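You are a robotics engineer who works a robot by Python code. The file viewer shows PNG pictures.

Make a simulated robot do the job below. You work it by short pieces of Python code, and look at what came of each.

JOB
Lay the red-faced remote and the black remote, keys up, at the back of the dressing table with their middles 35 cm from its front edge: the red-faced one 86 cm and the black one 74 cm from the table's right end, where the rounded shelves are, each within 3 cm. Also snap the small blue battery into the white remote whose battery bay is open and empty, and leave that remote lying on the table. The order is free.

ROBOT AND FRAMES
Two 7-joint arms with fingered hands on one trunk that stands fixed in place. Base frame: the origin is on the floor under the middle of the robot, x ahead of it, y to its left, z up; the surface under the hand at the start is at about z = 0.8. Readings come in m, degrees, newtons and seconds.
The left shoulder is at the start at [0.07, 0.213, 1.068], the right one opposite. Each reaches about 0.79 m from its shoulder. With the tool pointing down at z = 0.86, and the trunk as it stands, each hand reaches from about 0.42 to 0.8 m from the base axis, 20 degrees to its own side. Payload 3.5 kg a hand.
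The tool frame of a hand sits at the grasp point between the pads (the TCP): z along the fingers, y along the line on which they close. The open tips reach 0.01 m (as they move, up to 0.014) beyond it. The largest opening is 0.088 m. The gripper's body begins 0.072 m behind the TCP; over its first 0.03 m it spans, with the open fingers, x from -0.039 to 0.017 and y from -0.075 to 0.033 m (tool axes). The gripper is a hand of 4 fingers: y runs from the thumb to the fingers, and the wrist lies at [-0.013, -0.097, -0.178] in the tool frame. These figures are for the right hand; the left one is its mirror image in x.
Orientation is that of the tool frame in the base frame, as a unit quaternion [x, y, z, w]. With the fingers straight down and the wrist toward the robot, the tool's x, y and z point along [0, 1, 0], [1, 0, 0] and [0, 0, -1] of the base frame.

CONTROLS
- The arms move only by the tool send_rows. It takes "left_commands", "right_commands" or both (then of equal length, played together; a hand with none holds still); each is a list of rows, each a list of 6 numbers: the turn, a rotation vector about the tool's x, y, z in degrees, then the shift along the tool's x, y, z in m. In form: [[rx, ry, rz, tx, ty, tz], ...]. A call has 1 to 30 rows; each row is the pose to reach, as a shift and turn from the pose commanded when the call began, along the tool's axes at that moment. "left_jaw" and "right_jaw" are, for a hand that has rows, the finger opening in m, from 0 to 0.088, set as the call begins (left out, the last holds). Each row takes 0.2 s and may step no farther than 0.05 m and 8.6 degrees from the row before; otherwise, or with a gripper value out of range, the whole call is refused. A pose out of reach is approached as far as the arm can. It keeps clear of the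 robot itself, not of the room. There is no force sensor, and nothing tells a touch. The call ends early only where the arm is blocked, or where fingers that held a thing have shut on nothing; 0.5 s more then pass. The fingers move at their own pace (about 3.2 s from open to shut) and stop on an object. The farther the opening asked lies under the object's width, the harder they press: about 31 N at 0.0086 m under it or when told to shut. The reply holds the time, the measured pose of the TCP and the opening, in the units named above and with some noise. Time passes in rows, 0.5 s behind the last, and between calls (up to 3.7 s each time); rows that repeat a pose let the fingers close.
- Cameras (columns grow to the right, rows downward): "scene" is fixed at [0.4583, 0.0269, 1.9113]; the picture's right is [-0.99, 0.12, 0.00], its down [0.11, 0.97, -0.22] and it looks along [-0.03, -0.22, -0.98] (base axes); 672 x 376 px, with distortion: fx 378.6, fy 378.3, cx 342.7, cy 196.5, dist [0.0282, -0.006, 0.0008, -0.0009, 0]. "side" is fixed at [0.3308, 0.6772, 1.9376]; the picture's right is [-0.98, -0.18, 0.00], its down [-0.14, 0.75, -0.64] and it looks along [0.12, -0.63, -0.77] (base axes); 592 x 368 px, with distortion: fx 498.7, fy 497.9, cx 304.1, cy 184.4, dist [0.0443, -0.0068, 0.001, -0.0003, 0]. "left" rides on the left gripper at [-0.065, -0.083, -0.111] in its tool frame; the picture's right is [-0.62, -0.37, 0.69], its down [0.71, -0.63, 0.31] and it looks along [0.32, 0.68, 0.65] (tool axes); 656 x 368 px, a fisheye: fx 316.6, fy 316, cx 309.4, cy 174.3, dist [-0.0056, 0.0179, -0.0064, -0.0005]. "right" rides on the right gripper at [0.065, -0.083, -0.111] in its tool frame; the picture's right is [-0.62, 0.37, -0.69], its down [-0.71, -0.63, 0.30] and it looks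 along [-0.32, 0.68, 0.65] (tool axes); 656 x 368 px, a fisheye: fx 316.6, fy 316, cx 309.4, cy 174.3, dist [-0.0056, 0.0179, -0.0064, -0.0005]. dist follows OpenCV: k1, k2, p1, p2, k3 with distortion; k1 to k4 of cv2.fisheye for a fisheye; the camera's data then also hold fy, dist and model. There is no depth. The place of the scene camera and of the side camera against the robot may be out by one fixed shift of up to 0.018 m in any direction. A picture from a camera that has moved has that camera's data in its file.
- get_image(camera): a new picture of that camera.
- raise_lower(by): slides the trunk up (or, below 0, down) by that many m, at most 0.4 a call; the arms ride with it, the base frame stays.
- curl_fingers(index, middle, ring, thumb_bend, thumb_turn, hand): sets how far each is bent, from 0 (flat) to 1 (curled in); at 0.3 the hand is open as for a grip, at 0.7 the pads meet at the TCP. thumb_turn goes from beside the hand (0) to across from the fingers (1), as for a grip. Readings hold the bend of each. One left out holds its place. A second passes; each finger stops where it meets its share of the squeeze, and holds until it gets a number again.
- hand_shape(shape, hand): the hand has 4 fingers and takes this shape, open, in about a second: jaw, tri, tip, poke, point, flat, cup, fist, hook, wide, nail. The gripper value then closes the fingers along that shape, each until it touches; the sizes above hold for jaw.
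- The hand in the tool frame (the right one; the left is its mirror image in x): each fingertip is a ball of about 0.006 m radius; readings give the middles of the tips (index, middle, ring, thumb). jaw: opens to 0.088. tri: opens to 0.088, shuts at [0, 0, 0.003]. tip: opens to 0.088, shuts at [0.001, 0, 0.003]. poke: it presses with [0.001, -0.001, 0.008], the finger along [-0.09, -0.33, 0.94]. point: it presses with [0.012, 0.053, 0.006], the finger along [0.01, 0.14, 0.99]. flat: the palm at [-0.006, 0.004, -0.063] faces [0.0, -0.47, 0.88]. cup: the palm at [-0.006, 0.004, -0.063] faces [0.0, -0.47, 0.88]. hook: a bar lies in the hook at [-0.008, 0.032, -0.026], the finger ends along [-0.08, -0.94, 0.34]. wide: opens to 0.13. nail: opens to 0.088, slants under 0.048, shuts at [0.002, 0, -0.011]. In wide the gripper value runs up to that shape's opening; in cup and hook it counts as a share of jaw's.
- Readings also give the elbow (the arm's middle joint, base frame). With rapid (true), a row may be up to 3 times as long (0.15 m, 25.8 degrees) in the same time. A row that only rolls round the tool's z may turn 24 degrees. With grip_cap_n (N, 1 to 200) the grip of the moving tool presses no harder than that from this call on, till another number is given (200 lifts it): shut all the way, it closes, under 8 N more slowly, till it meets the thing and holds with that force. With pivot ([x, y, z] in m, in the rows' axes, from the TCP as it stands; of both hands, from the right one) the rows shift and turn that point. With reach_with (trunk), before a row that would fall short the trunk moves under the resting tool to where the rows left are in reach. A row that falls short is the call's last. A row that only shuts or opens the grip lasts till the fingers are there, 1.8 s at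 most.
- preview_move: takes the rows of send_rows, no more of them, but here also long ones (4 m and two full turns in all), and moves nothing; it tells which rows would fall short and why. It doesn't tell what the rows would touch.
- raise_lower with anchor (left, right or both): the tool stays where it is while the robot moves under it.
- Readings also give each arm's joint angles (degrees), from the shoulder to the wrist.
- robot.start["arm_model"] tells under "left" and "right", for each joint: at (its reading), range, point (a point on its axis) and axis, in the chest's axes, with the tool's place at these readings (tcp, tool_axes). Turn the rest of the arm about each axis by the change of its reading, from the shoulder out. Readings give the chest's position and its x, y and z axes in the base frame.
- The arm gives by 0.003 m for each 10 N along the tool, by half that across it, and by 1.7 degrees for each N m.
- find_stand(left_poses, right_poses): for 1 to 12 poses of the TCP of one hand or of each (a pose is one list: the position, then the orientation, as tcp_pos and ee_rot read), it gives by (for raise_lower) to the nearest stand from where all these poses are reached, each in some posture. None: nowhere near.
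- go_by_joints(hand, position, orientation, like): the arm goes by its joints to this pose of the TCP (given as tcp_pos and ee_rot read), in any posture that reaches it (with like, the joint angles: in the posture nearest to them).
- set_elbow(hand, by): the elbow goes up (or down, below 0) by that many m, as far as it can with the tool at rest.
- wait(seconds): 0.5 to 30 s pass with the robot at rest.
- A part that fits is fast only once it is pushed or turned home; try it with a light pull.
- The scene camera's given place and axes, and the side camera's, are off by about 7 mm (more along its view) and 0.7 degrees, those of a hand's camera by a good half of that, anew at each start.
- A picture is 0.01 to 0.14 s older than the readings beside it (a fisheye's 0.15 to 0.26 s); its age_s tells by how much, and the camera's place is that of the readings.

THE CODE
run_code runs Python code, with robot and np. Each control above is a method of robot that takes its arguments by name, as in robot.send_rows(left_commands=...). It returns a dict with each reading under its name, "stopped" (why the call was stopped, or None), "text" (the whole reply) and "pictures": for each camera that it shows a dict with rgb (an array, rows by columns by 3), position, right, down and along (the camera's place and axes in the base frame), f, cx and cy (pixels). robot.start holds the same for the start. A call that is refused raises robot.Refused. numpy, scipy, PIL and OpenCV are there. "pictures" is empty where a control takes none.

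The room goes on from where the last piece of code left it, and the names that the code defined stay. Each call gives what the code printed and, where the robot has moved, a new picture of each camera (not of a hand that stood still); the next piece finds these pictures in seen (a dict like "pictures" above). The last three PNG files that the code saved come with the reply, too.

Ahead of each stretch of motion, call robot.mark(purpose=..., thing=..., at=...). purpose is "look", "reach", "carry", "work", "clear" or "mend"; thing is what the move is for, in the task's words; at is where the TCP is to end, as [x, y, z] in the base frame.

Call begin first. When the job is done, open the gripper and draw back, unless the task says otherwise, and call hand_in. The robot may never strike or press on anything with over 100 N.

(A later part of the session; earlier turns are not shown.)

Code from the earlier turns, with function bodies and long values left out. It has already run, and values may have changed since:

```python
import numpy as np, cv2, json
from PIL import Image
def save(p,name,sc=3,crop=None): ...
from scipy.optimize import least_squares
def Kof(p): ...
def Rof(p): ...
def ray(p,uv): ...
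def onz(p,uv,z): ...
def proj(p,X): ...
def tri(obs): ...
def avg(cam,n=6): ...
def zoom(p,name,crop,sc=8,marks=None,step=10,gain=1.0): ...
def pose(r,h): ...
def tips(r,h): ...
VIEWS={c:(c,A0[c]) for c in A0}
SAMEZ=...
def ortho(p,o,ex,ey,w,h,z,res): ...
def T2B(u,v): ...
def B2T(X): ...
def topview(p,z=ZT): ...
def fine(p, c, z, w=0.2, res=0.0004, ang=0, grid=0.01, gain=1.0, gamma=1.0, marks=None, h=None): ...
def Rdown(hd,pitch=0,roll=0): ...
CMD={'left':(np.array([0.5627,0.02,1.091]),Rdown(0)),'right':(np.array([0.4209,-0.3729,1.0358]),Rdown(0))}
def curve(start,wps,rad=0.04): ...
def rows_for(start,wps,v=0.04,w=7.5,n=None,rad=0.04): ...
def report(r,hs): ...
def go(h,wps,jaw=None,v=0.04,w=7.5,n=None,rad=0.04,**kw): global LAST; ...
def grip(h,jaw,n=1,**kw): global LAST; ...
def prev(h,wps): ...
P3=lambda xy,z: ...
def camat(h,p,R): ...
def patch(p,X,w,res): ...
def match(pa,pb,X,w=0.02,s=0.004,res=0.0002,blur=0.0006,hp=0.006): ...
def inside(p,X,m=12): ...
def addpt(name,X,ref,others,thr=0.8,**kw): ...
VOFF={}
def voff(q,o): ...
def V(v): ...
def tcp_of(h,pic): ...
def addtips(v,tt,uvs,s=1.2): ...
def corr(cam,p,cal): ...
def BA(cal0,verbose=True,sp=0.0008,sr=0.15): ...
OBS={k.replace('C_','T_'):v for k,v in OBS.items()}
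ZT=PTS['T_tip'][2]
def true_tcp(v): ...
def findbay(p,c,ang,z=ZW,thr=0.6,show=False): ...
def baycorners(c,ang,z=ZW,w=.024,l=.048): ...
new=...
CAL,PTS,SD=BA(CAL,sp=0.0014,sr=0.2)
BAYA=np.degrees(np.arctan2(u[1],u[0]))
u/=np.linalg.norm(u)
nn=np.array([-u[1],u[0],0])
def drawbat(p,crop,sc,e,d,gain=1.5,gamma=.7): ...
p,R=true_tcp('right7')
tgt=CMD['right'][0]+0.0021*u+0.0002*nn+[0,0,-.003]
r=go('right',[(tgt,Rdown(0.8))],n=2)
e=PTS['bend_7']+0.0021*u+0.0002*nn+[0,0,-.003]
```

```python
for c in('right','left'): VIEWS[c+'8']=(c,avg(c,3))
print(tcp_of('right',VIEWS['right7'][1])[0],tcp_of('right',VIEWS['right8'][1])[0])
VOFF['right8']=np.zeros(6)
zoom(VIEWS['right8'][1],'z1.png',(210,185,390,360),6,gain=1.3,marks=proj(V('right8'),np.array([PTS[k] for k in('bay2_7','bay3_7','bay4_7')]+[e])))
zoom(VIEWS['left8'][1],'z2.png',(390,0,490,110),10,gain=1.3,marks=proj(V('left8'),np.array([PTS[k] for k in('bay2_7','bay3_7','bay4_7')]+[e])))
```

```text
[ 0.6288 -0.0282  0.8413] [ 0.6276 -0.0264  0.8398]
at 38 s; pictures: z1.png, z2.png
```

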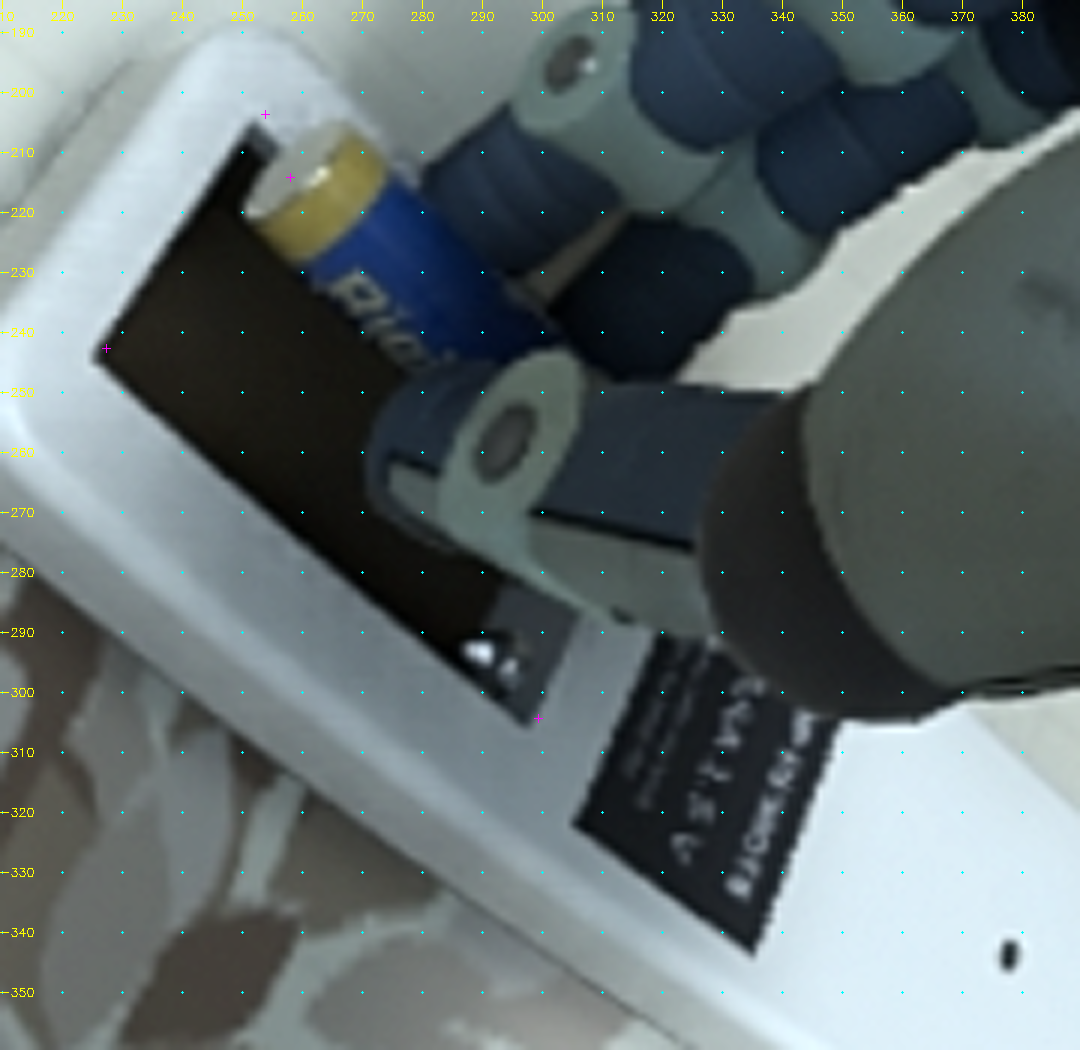

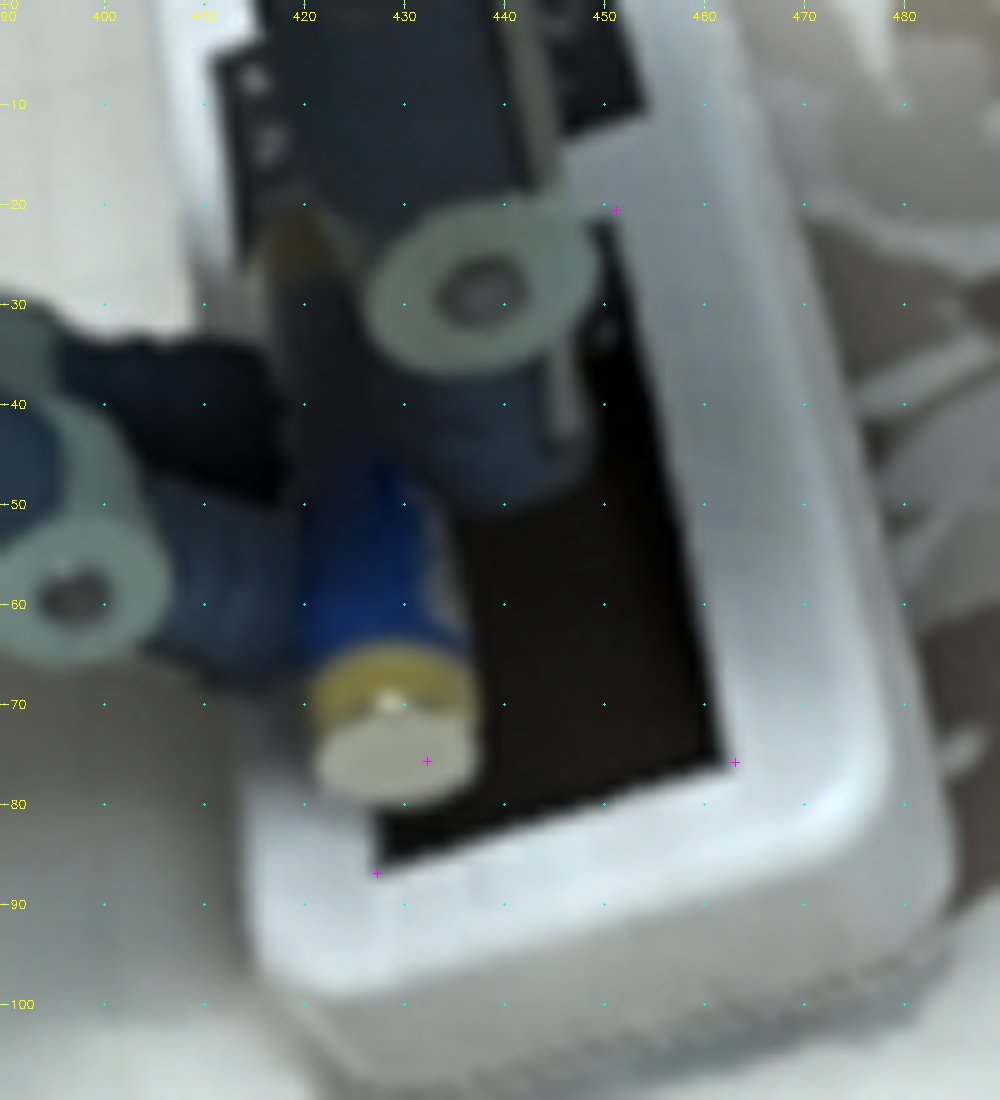

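```python
c7=V('right7');ECAM=(PTS['bend_7']-c7['position'])@Rof(c7)
def local(v,obsR,lv,uvL,rot0):
    base=corr(*VIEWS[v],CAL);X=np.array([PTS[k] for k in obsR]);U=np.array(list(obsR.values()))
    def f(o):
        q=voff(base,o);e=q['position']+Rof(q)@ECAM
        return np.r_[(proj(q,X)-U).ravel()/.4,(proj(V(lv),e)-uvL)/.3,o[:3]/np.radians(.2),o[3:]/.003]
    s=least_squares(f,np.zeros(6),x_scale=.001);q=voff(base,s.x);e=q['position']+Rof(q)@ECAM;VOFF[v]=s.x
    d=e-PTS['bay3_7'];print('res',s.fun.round(1),'\nalong',d@u,'across',d@nn,'up',d[2]);return e
e8=local('right8',dict(bay4_7=(251.4,204.5),bay3_7=(225,244.2),bay2_7=(297.8,306),lab3_7=(304.7,322.2)),'left8',(429.1,74.6),None)
print(true_tcp('right7')[0],true_tcp('right8')[0])
Image.fromarray(np.hstack([drawbat(V('right8'),(240,190,330,290),8,e8,u),drawbat(V('left8'),(395,0,475,100),8,e8,u)])).save('z1.png')
# depth of the bay and place of contacts, from the earlier left view
L=V('left6');cs=baycorners(np.array([0.6201,-0.0273]),-88.54)
def onplane(p,uv,X0,n): d=ray(p,uv);return p['position']+d*((X0-p['position'])@n)/(d@n)
q=dict(L);q['rgb']=np.clip(255*(L['rgb']/255.*1.3)**.6,0,255).astype(np.uint8)
zoom(q,'z2.png',(410,10,470,60),16,marks=proj(L,np.r_[cs[:2],cs[:2]-[0,0,.005],cs[:2]-[0,0,.01]]),step=5)
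```

```text
res [ 0.2  0.5 -1.2  0.1 -0.3  0.8  0.2 -0.4  1.6  0.1  0.1 -0.1 -0.5  0.6 -0.2 -0.2] 
along 0.0019807618572938155 across 0.01867648412448041 up 0.008167990101564215
[ 0.6284 -0.0254  0.8402] [ 0.6294 -0.0273  0.8392]
at 38 s; pictures: z1.png, z2.png
```

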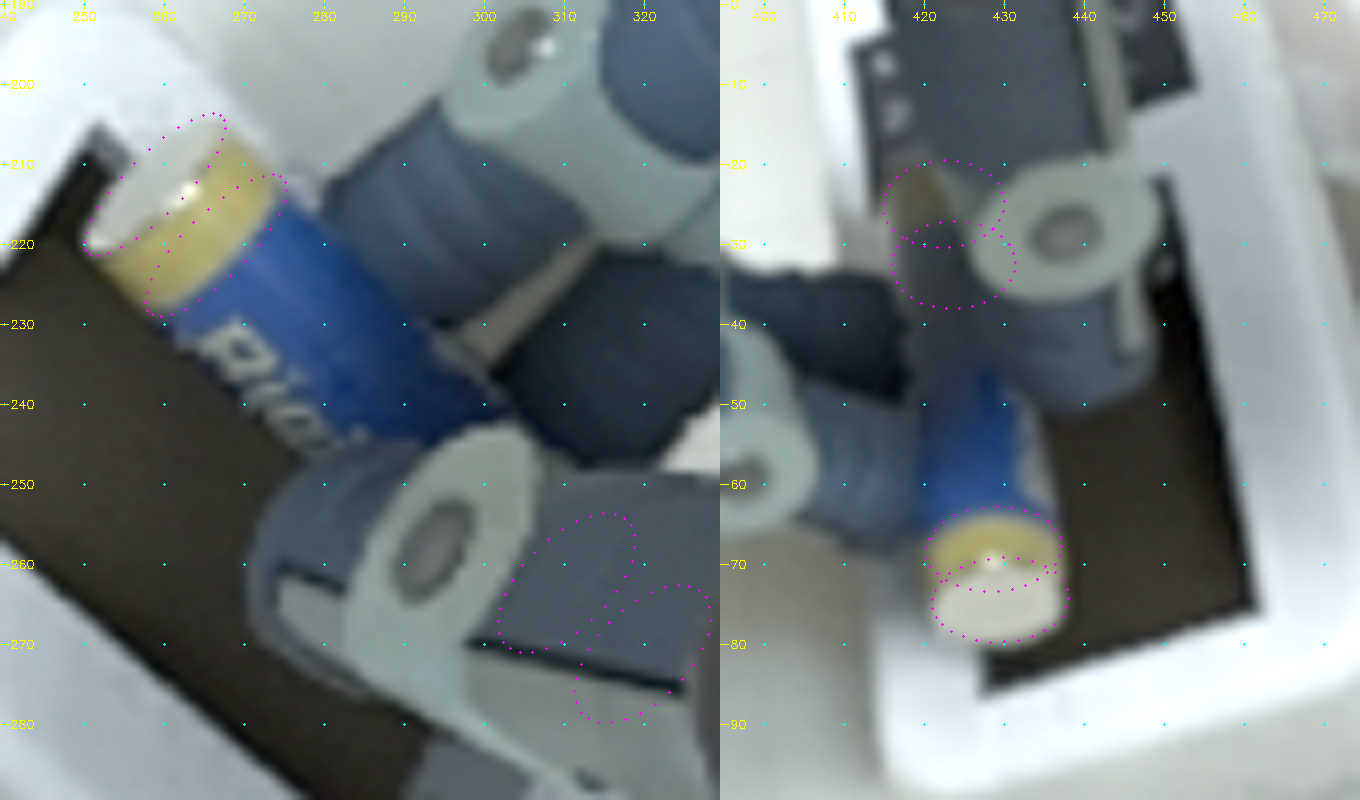

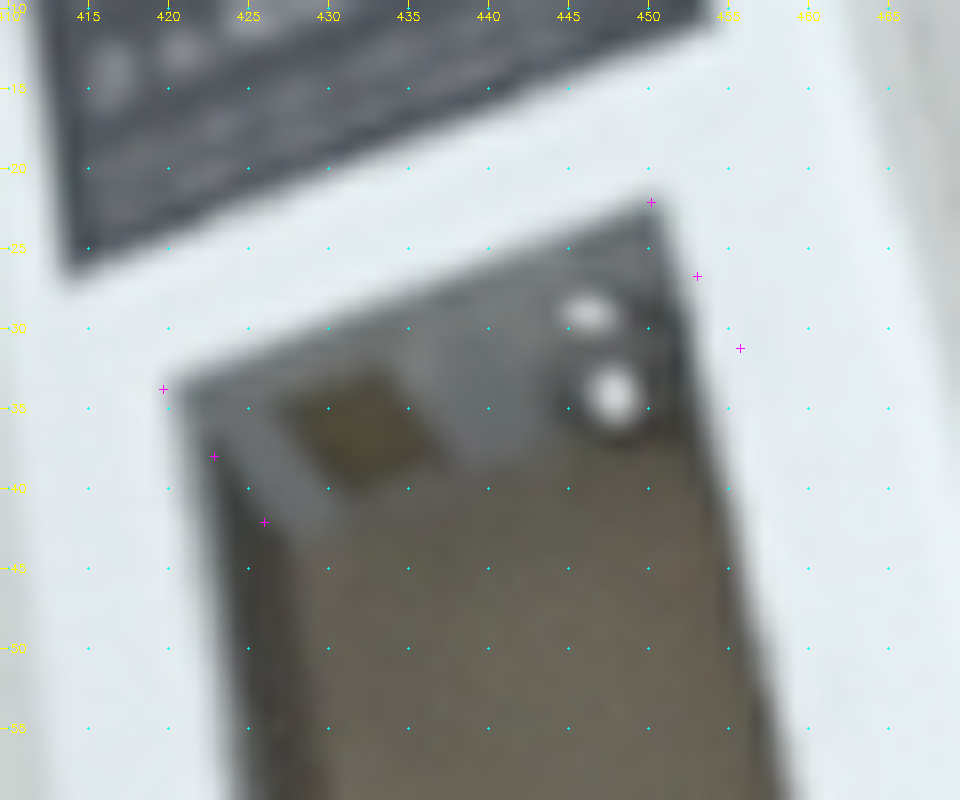

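```python
tgt=CMD['right'][0]+0.0002*u-0.0007*nn+[0,0,-.002]
robot.mark(purpose='carry',thing='small blue battery',at=tgt.tolist())
r=go('right',[(tgt,Rdown(0.5))],n=2);r9=r
for c in('right','left'): VIEWS[c+'9']=(c,avg(c,2))
VOFF['left9']=VOFF['left7']
zoom(VIEWS['right9'][1],'z1.png',(210,185,390,360),6,gain=1.3)
zoom(VIEWS['left9'][1],'z2.png',(390,0,490,110),10,gain=1.3,marks=proj(V('left9'),np.array([PTS[k] for k in('bay2_7','bay3_7','bay4_7')])))
```

```text
2 rows
t 39.1 stopped: None
right [ 0.6265 -0.0284  0.8369] err mm [-1.7  1.2  0.9] rot err [ 0.08 -0.24  0.01] open 0.0018 tri [0.68, 0.69, 1.0, 0.69, 1.0]
 tips [[0.0072, 0.0063, 0.0035], [-0.0075, 0.0068, 0.0041], [-0.0206, -0.0042, -0.0538], [-0.0001, -0.0117, 0.0028]] 
 joints [121.0, -8.2, 29.8, 77.2, 30.4, -5.0, 1.2] elbow [0.3298, -0.1558, 1.1949] chest [0.0043, 0.0008, 1.0666]
at 39 s; pictures: scene, side, z1.png, z2.png
```

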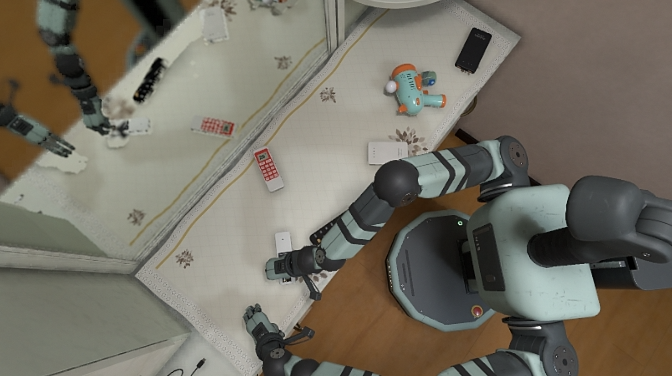

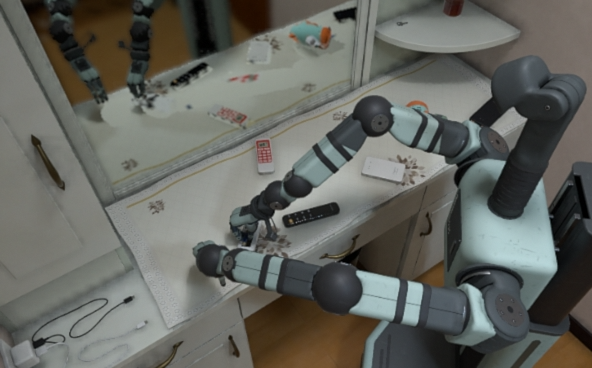

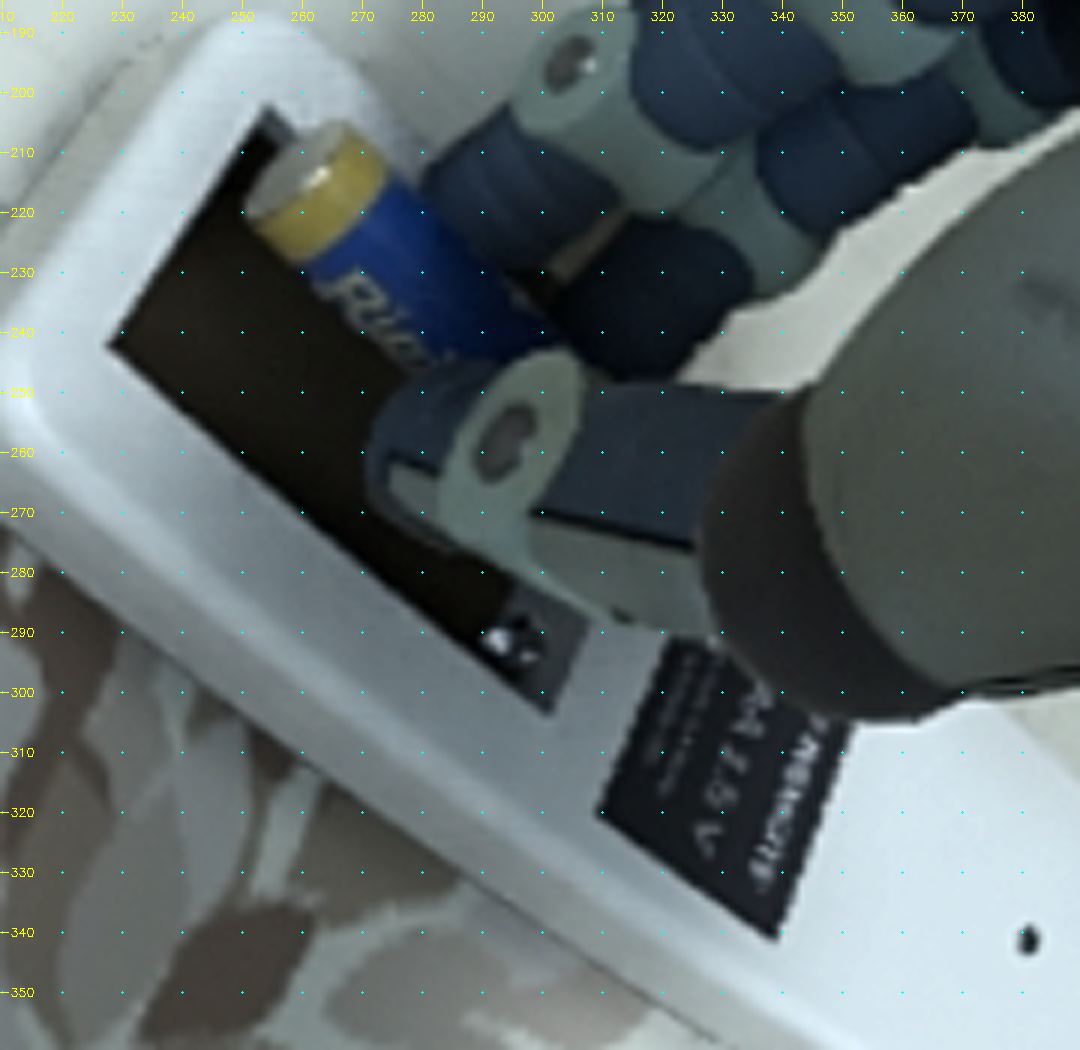

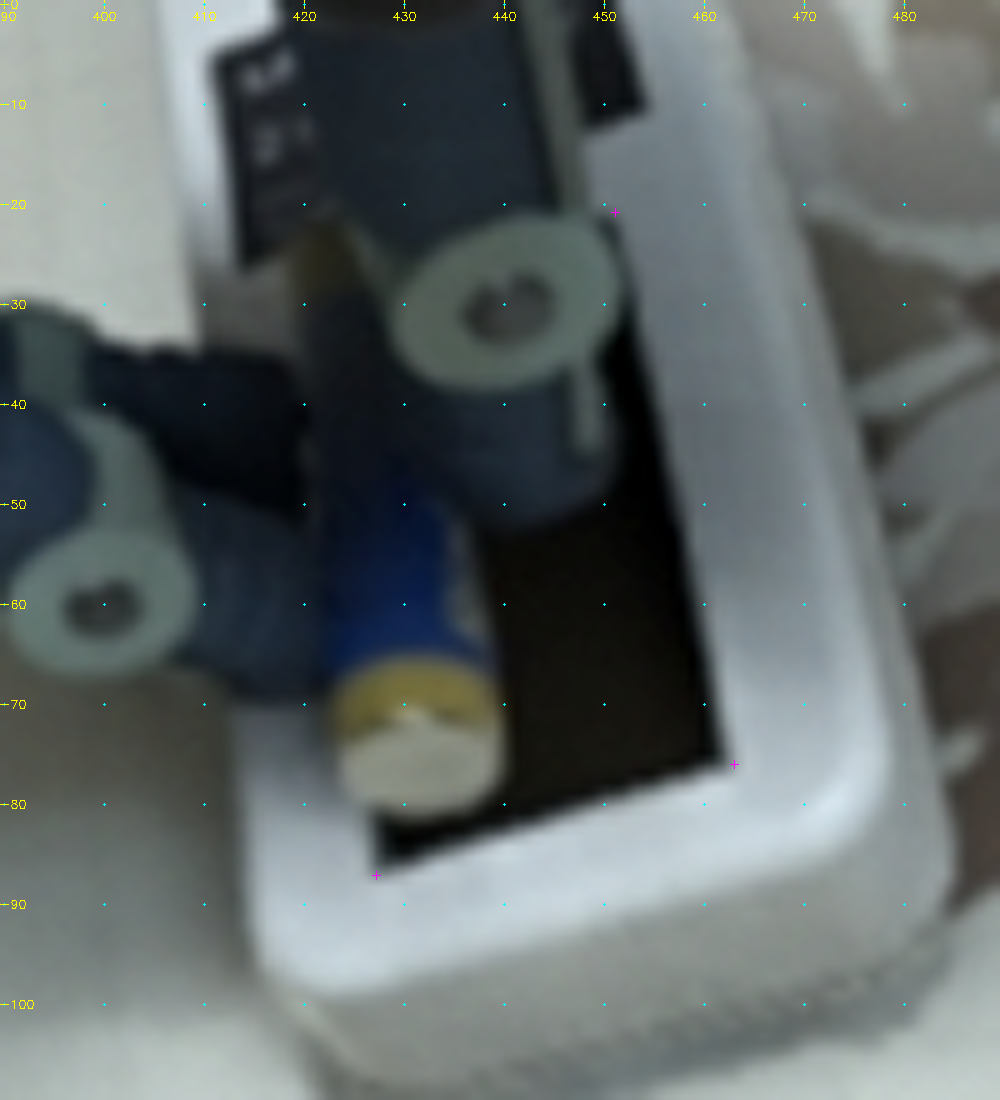

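```python
e9=local('right9',dict(bay4_7=(254,201.7),bay3_7=(227.2,242.1),bay2_7=(301.4,304),lab3_7=(308.4,320.3)),'left9',(431.7,76.1),None)
d=e9-PTS['bay3_7']
if 0.0012<d@u<0.003 and 0.017<d@nn<0.0188 and d[2]<0.007:
    robot.mark(purpose='carry',thing='small blue battery',at=CMD['right'][0].tolist())
    r=grip('right',0.018)
    for c in('right','left'): VIEWS[c+'10']=(c,avg(c,1))
    zoom(VIEWS['right10'][1],'z1.png',(210,185,390,360),6,gain=1.5)
    zoom(VIEWS['left10'][1],'z2.png',(390,0,490,110),10,gain=1.5)
```

```text
res [ 0.   0.1 -0.1 -0.2 -0.4  0.8  0.1 -0.5  0.3  0.1  0.2 -0.1 -0.3  0.2  0.1  0. ] 
along 0.0026458933381158295 across 0.018284772191911536 up 0.005505261140731577
t 40.5 stopped: None
right [ 0.6266 -0.0284  0.837 ] err mm [-1.6  1.2  1. ] rot err [ 0.08 -0.24  0.01] open 0.0197 tri [0.62, 0.62, 0.96, 0.61, 1.0]
 tips [[0.0075, 0.0146, 0.0026], [-0.0082, 0.0151, 0.0028], [-0.0216, -0.006, -0.0491], [-0.0005, -0.0162, 0.002]] 
 joints [121.0, -8.2, 29.8, 77.2, 30.4, -5.0, 1.2] elbow [0.3298, -0.1558, 1.1949] chest [0.0044, 0.0008, 1.0666]
at 41 s; pictures: scene, right, side, z1.png, z2.png
```

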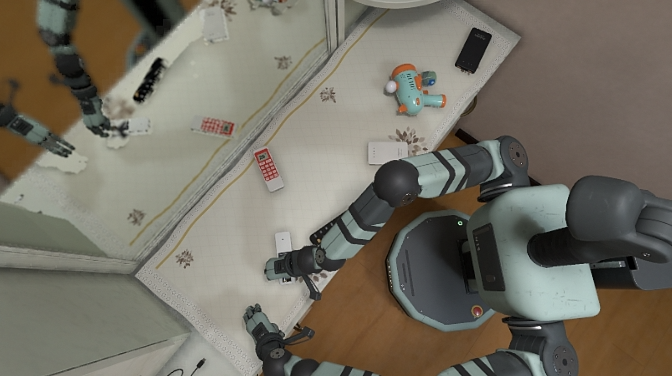

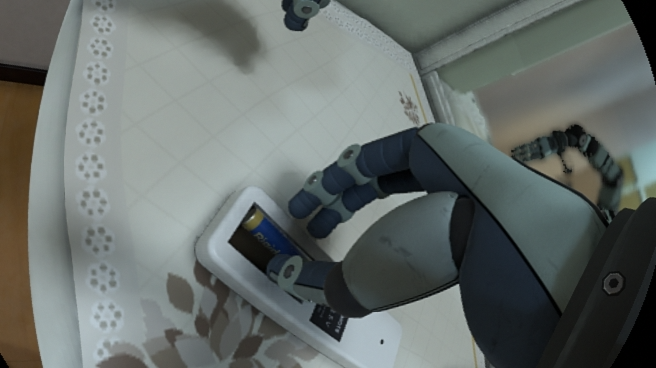

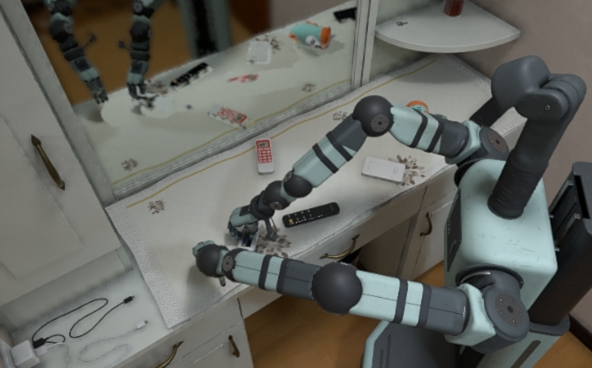

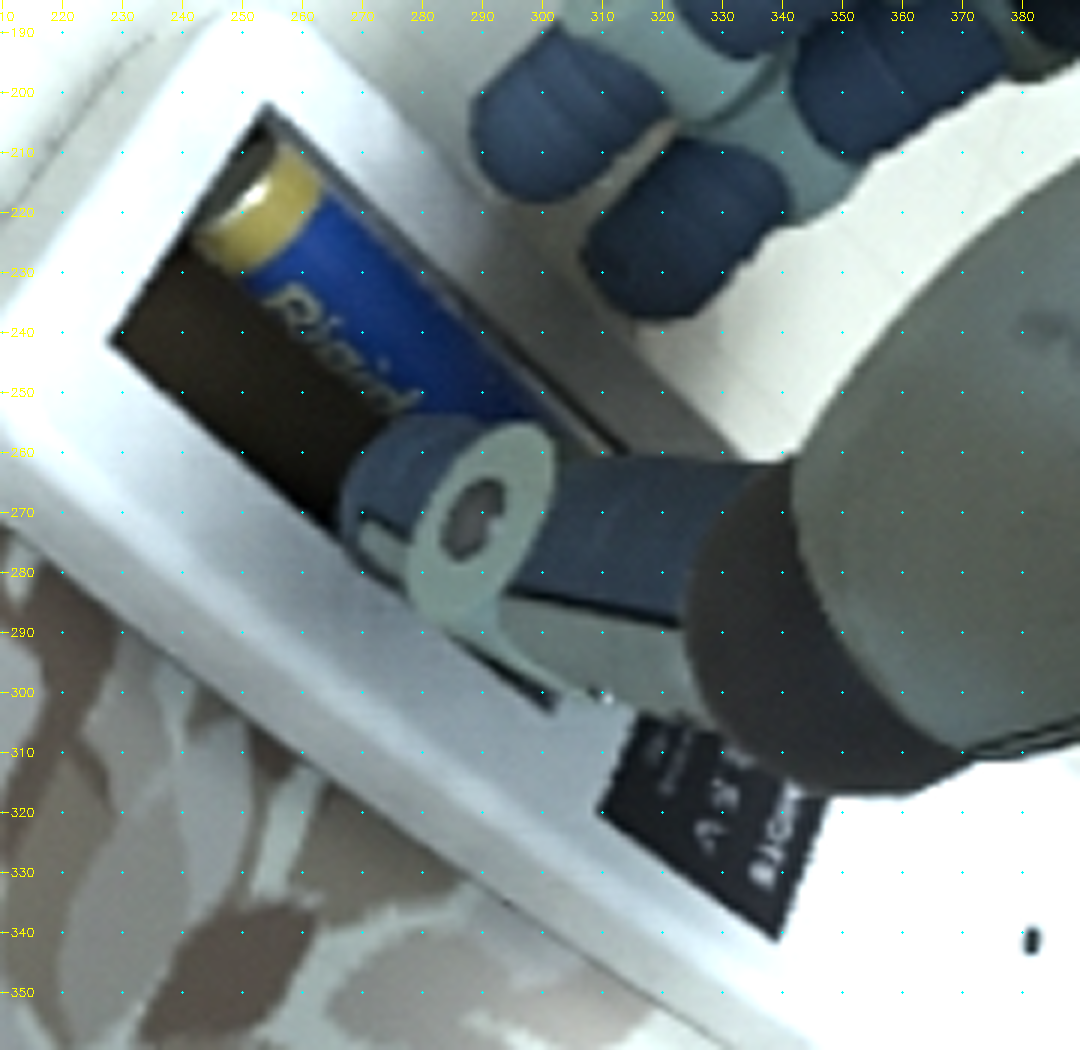

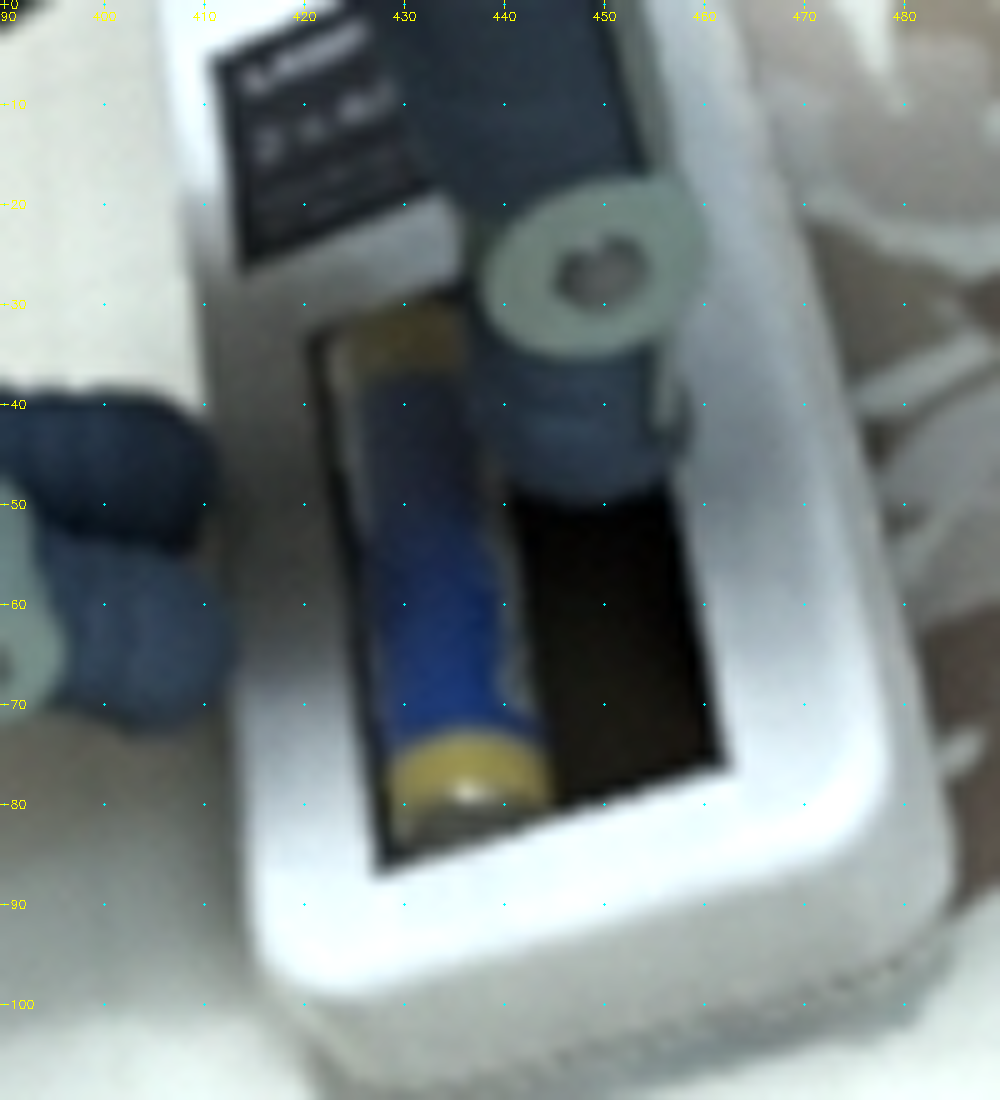

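```python
VOFF['left10']=VOFF['left7'];R10=dict(V('right9'));R10['rgb']=VIEWS['right10'][1]['rgb']
def bayp(al,ac,up): return PTS['bay3_7']+al*u+ac*nn+np.array([0,0,up])
def inbay(X): d=X-PTS['bay3_7'];return (np.array([d@u,d@nn,d[2]])*1e3).round(1)
def ringfit(views,x0):
    a=nn;b=np.array([0,0,1.]);t=np.linspace(0,2*np.pi,360)
    def f(x):
        out=[]
        for p,pts in views:
            uv=proj(p,bayp(*x)+.00525*(np.outer(np.cos(t),a)+np.outer(np.sin(t),b)))
            c=uv.astype(np.float32).reshape(-1,1,2)
            out+=[cv2.pointPolygonTest(c,(float(q[0]),float(q[1])),True) for q in pts]
        return np.array(out)
    s=least_squares(f,x0,diff_step=None,x_scale=.001,jac=lambda x:np.array([(f(x+d)-f(x-d))/2e-4 for d in np.eye(3)*1e-4]).T);print((s.x*1e3).round(1),s.fun.round(1));return s.x
x9=ringfit([(V('right9'),[(274.3,213.5),(273,218),(268.5,224),(262,228)]),(V('left9'),[(423.5,69),(427,65.8),(432,65.1),(437,66.8)])],np.array([.0076,.018,.0055]))
x10=ringfit([(R10,[(263.5,215.5),(262,220),(257,226.5),(251,230.3)]),(V('left10'),[(428.5,76.5),(432,73.4),(437,72.6),(442,74.3)])],np.array([.0076,.018,-.002]))
e10=bayp(*x10)-.005*u
Image.fromarray(np.hstack([drawbat(R10,(230,190,320,290),8,e10,u),drawbat(V('left10'),(395,0,475,100),8,e10,u)])).save('z1.png')
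```

```text
[ 7.8 18.6  4.5] [ 0.3 -0.1 -0.4  0.3  0.1 -0.3 -0.1  0.2]
[ 7.3 18.7 -3.1] [ 0.2  0.1 -0.2  0.1  0.1 -0.2 -0.1  0.2]
at 41 s; pictures: z1.png
```

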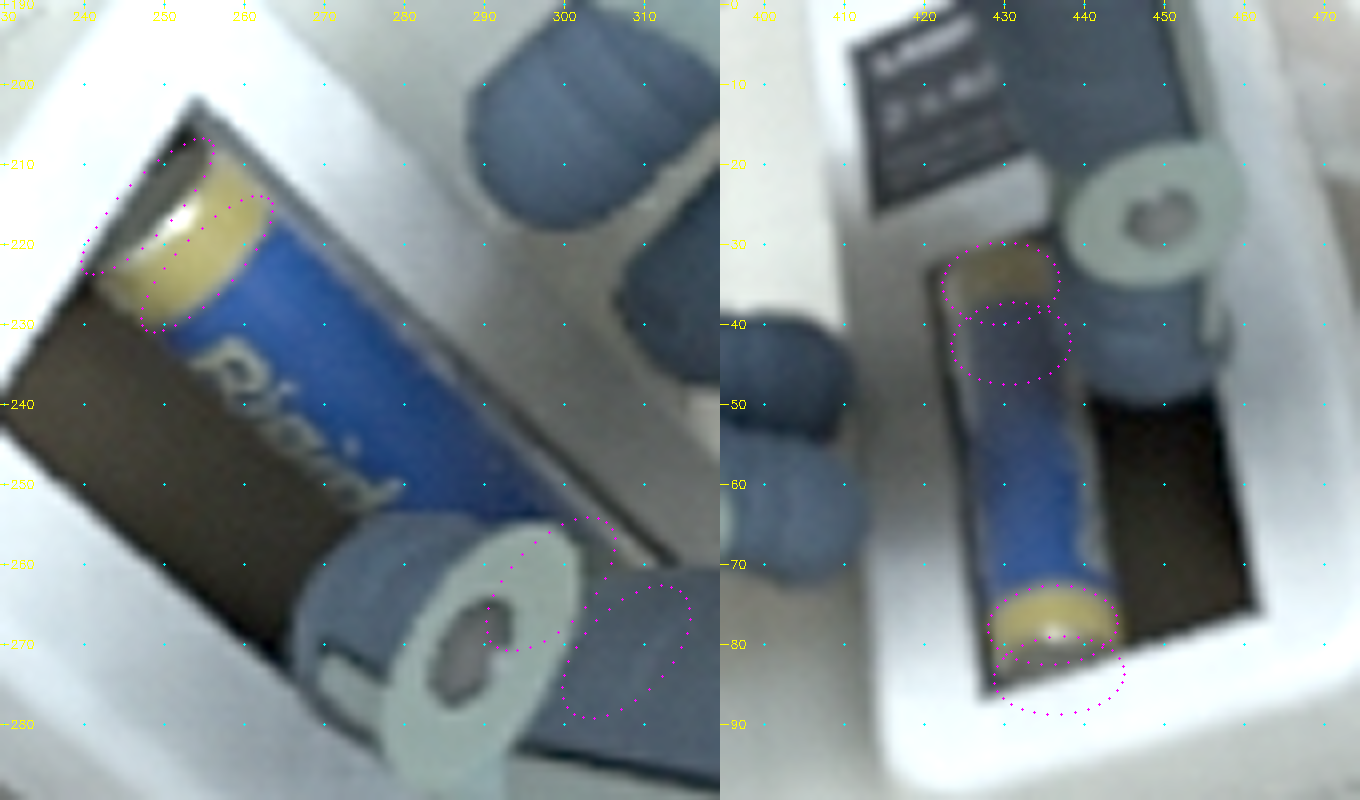

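```python
BC=bayp(.024,.0183,0);pt9=true_tcp('right9')[0];OFF=pt9-CMD['right'][0];print(BC,pt9,OFF)
Rp=Rdown(0.5);hov=np.r_[BC[:2]-OFF[:2]-(Rp@[.0015,.001,0])[:2],0.852]
robot.mark(purpose='reach',thing='small blue battery',at=[hov[0],hov[1],0.838])
r=go('right',[(hov,Rp)],n=2,grip_cap_n=200)
r=robot.hand_shape(shape='poke',hand='right');report(r,['right']);r11=r
for c in('right','left'): VIEWS[c+'11']=(c,avg(c,1))
zoom(VIEWS['right11'][1],'z1.png',(190,175,390,368),5,gain=1.4,marks=proj(V('right11'),np.r_[tips(r,'right'),[PTS[k] for k in('bay2_7','bay3_7','bay4_7')]]))
zoom(VIEWS['left11'][1],'z2.png',(380,0,490,110),9,gain=1.4,marks=proj(V('left10'),np.r_[tips(r,'right'),[PTS[k] for k in('bay2_7','bay3_7','bay4_7')]]))
```

```text
[ 0.6254 -0.0261  0.827 ] [ 0.6288 -0.028   0.8365] [0.0006 0.0016 0.0005]
2 rows
t 41.4 stopped: None
right [ 0.6228 -0.0275  0.8517] err mm [-1.   1.7 -0.3] rot err [ 0.16 -0.16  0.01] open 0.0202 tri [0.62, 0.62, 0.95, 0.61, 1.0]
 tips [[0.0075, 0.0146, 0.0026], [-0.0082, 0.0151, 0.0028], [-0.0215, -0.0064, -0.0471], [-0.0005, -0.0162, 0.002]] 
 joints [123.6, -7.8, 30.6, 78.9, 31.0, -6.0, 1.6] elbow [0.323, -0.1583, 1.2048] chest [0.0044, 0.0008, 1.0666]
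t 43.0 stopped: None
right [ 0.6227 -0.0279  0.8519] err mm [-1.1  1.3 -0.1] rot err [ 0.08 -0.24  0.01] open 0.0 poke [0.69, 0.91, 0.91, 1.0, 0.9]
 tips [[0.0018, 0.0024, 0.0031], [-0.0084, -0.0021, -0.0375], [-0.0208, -0.006, -0.0413], [0.0111, 0.0011, -0.031]] 
 joints [123.6, -7.7, 30.6, 79.0, 31.0, -5.9, 1.6] elbow [0.3272, -0.1613, 1.2068] chest [0.0043, 0.0008, 1.0666]
at 43 s; pictures: scene, right, side, z1.png, z2.png
```

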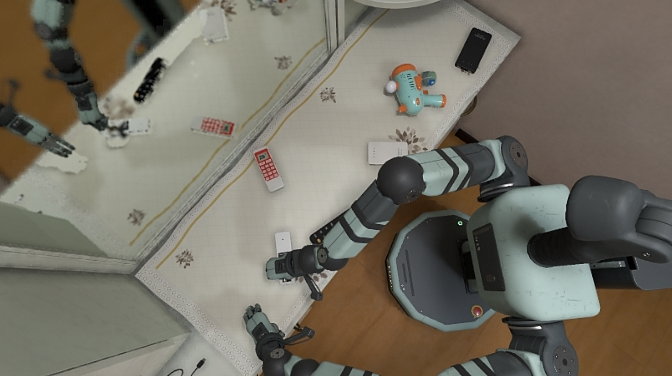

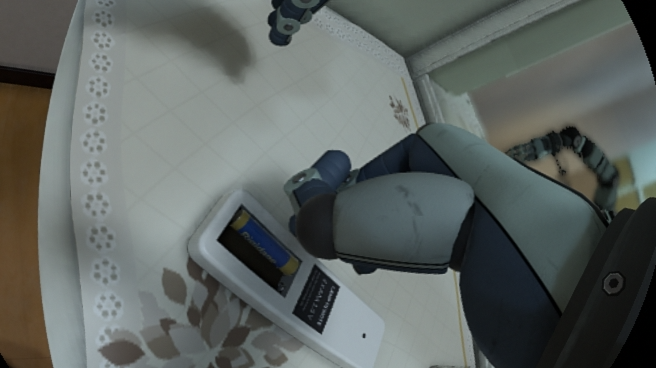

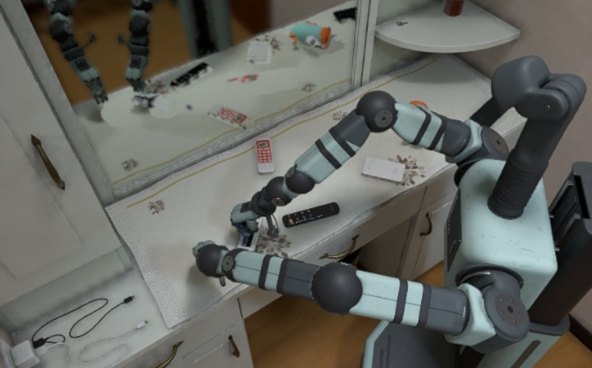

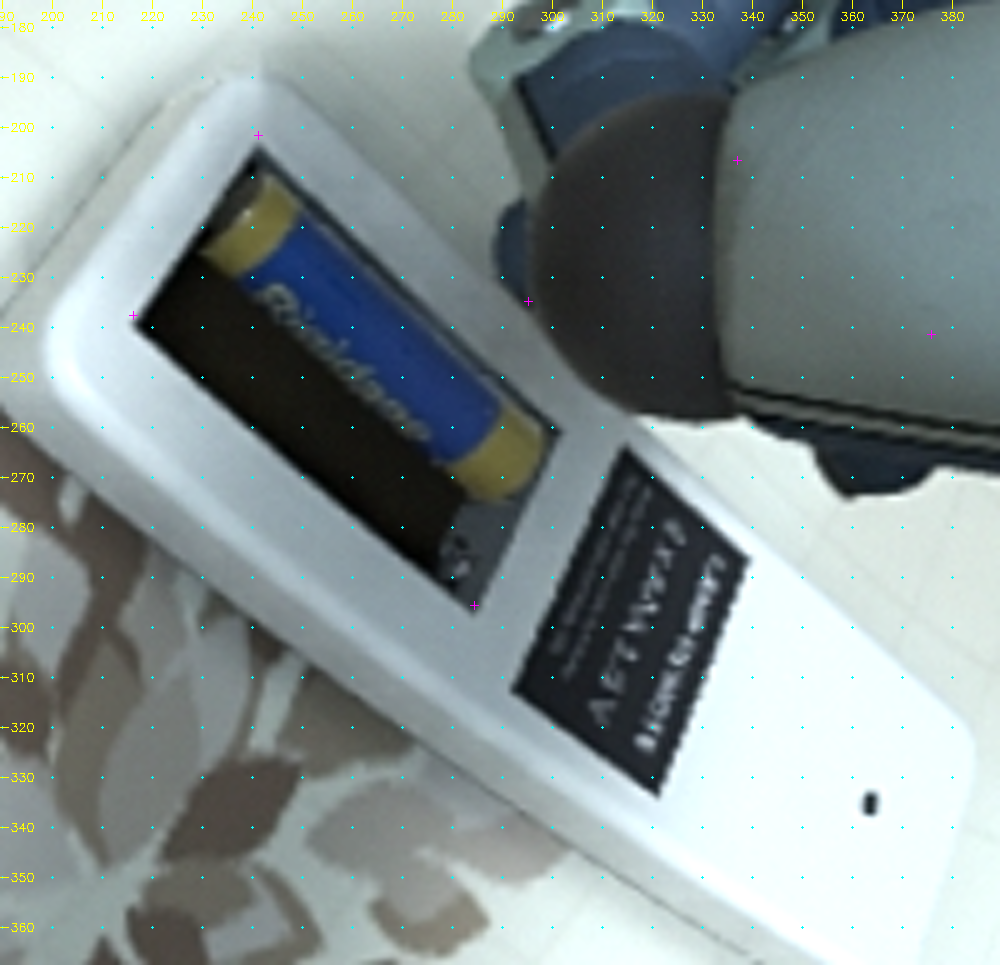

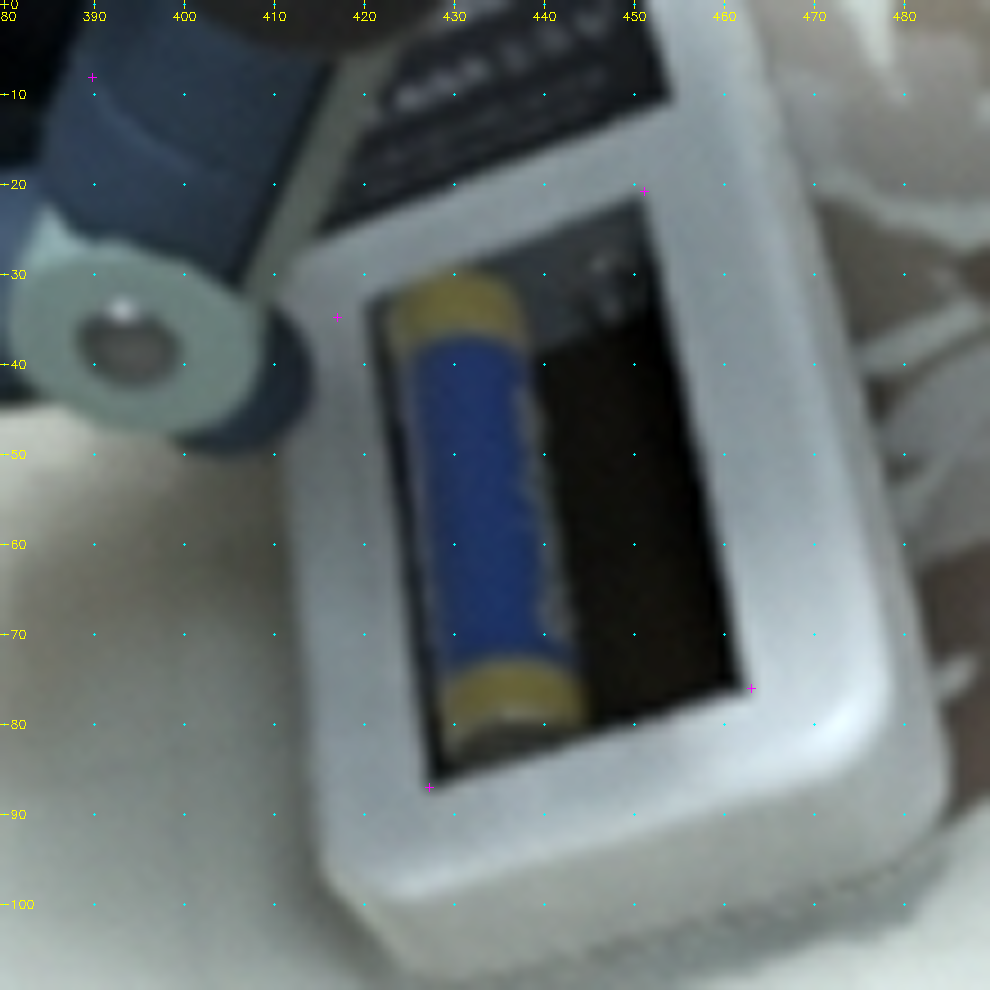

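```python
for c in('right','left'): VIEWS[c+'11']=(c,avg(c,2))
zoom(VIEWS['right11'][1],'z1.png',(210,175,350,315),7,gain=1.4,marks=proj(V('right11'),np.r_[tips(r,'right'),[PTS[k] for k in('bay2_7','bay3_7','bay4_7')]]))
zoom(VIEWS['left11'][1],'z2.png',(370,0,480,110),9,gain=1.4,marks=proj(V('left10'),np.r_[tips(r,'right'),[PTS[k] for k in('bay2_7','bay3_7','bay4_7')]]))
print(proj(V('left10'),tips(r,'right')),proj(V('right11'),tips(r,'right')))
```

```text
[[417.0409  34.7997]
 [386.3624 -23.5536]
 [387.1855 -42.7474]
 [389.7905   8.0716]] [[295.1582 234.716 ]
 [375.712  241.3757]
 [396.9751 265.7829]
 [337.0149 206.5519]]
at 43 s; pictures: z1.png, z2.png
```

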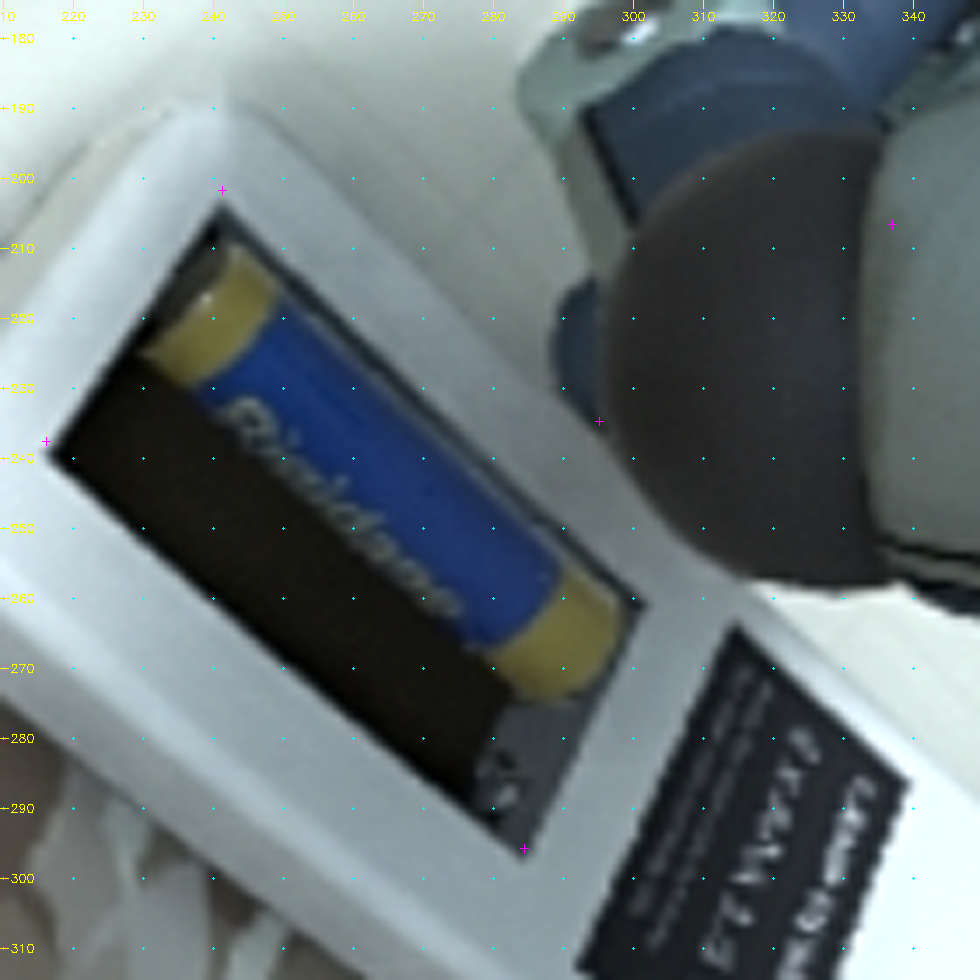

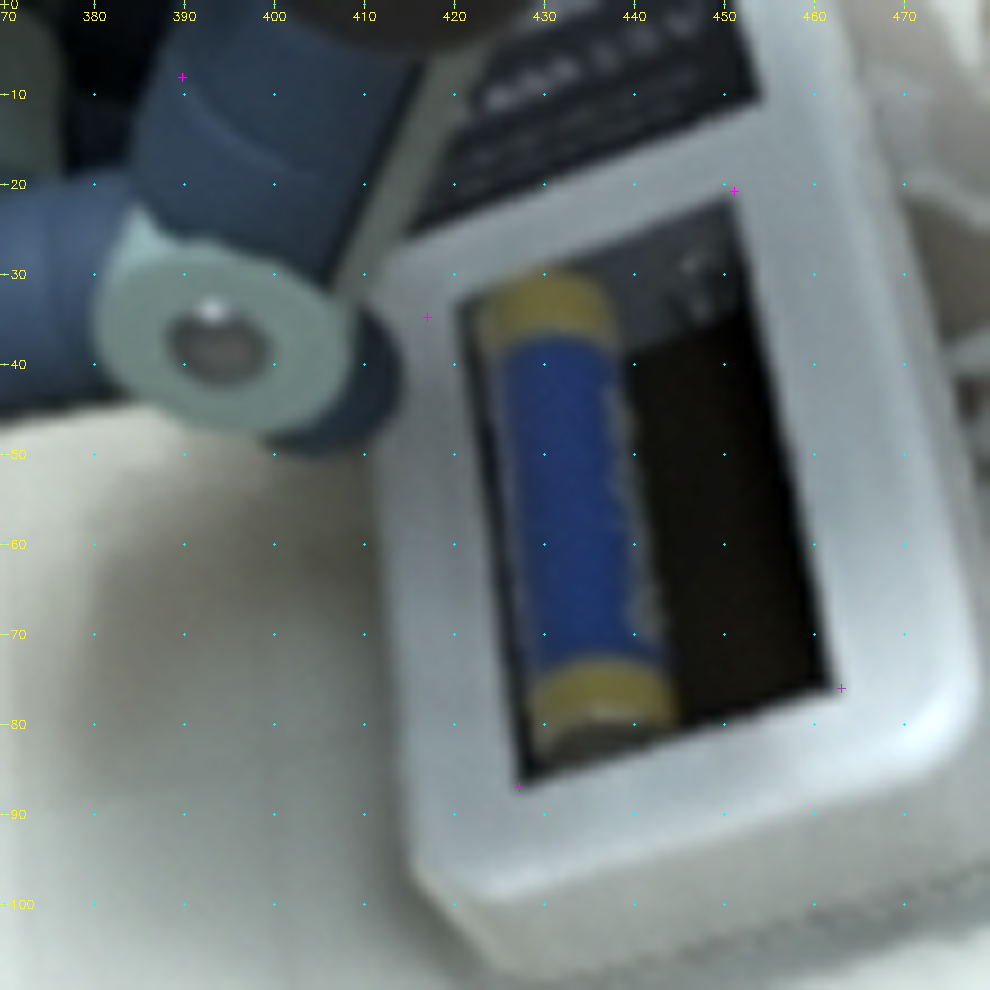

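```python
def localR(v,obsR,sp=.0015):
    base=corr(*VIEWS[v],CAL);X=np.array([PTS[k] for k in obsR]);U=np.array(list(obsR.values()))
    s=least_squares(lambda o:np.r_[(proj(voff(base,o),X)-U).ravel()/.4,o[:3]/np.radians(.2),o[3:]/sp],np.zeros(6),x_scale=.001);VOFF[v]=s.x;print(s.fun.round(1))
localR('right11',dict(bay4_7=(241.2,203.6),bay3_7=(216,239.5),bay2_7=(284.5,297.6),lab3_7=(291.4,312.6)))
X,e=tri([(V('right11'),np.array((300,225))),(V('left10'),np.array((404.5,40.5)))]);p,R=true_tcp('right11');print(p,inbay(X),e,(X-p)@R,'by reading',inbay(p+R@np.array(r['right_fingertips'][0])))
X,e=tri([(R10,np.array((299.5,207))),(V('left10'),np.array((404.5,64)))]);p,R=true_tcp('right9');print(p,inbay(X),e,(X-p)@R)
X,e=tri([(R10,np.array((318,226.5))),(V('left10'),np.array((403,47.5)))]);p,R=true_tcp('right9');print(p,inbay(X),e,(X-p)@R)
zoom(VIEWS['left11'][1],'z2.png',(290,0,490,130),6,gain=1.4)
s_=avg('side',3);zoom(s_,'z1.png',(215,185,295,265),10,gain=1.4,marks=proj(corr('side',s_,CAL),tips(r,'right')))
```

```text
[-0.  -0.3  0.2  0.4  0.   0.2 -0.2 -0.3  0.2 -0.2  0.3  0.5  0.2 -0.2]
[ 0.6243 -0.0276  0.8525] [25.3 27.5 19.5] [array([ 1.3, -0.5]), array([1. , 0.5])] [0.0003 0.0104 0.0061] by reading [23.8 19.6 22.5]
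[ 0.6288 -0.028   0.8365] [17.9 35.5  7.6] [array([-0.1,  0. ]), array([-0.1, -0. ])] [0.0083 0.0137 0.002 ]
[ 0.6288 -0.028   0.8365] [32.4 35.4  7.8] [array([ 0.2, -0. ]), array([0.1, 0.1])] [-0.0063  0.0138  0.0018]
at 43 s; pictures: z2.png, z1.png
```

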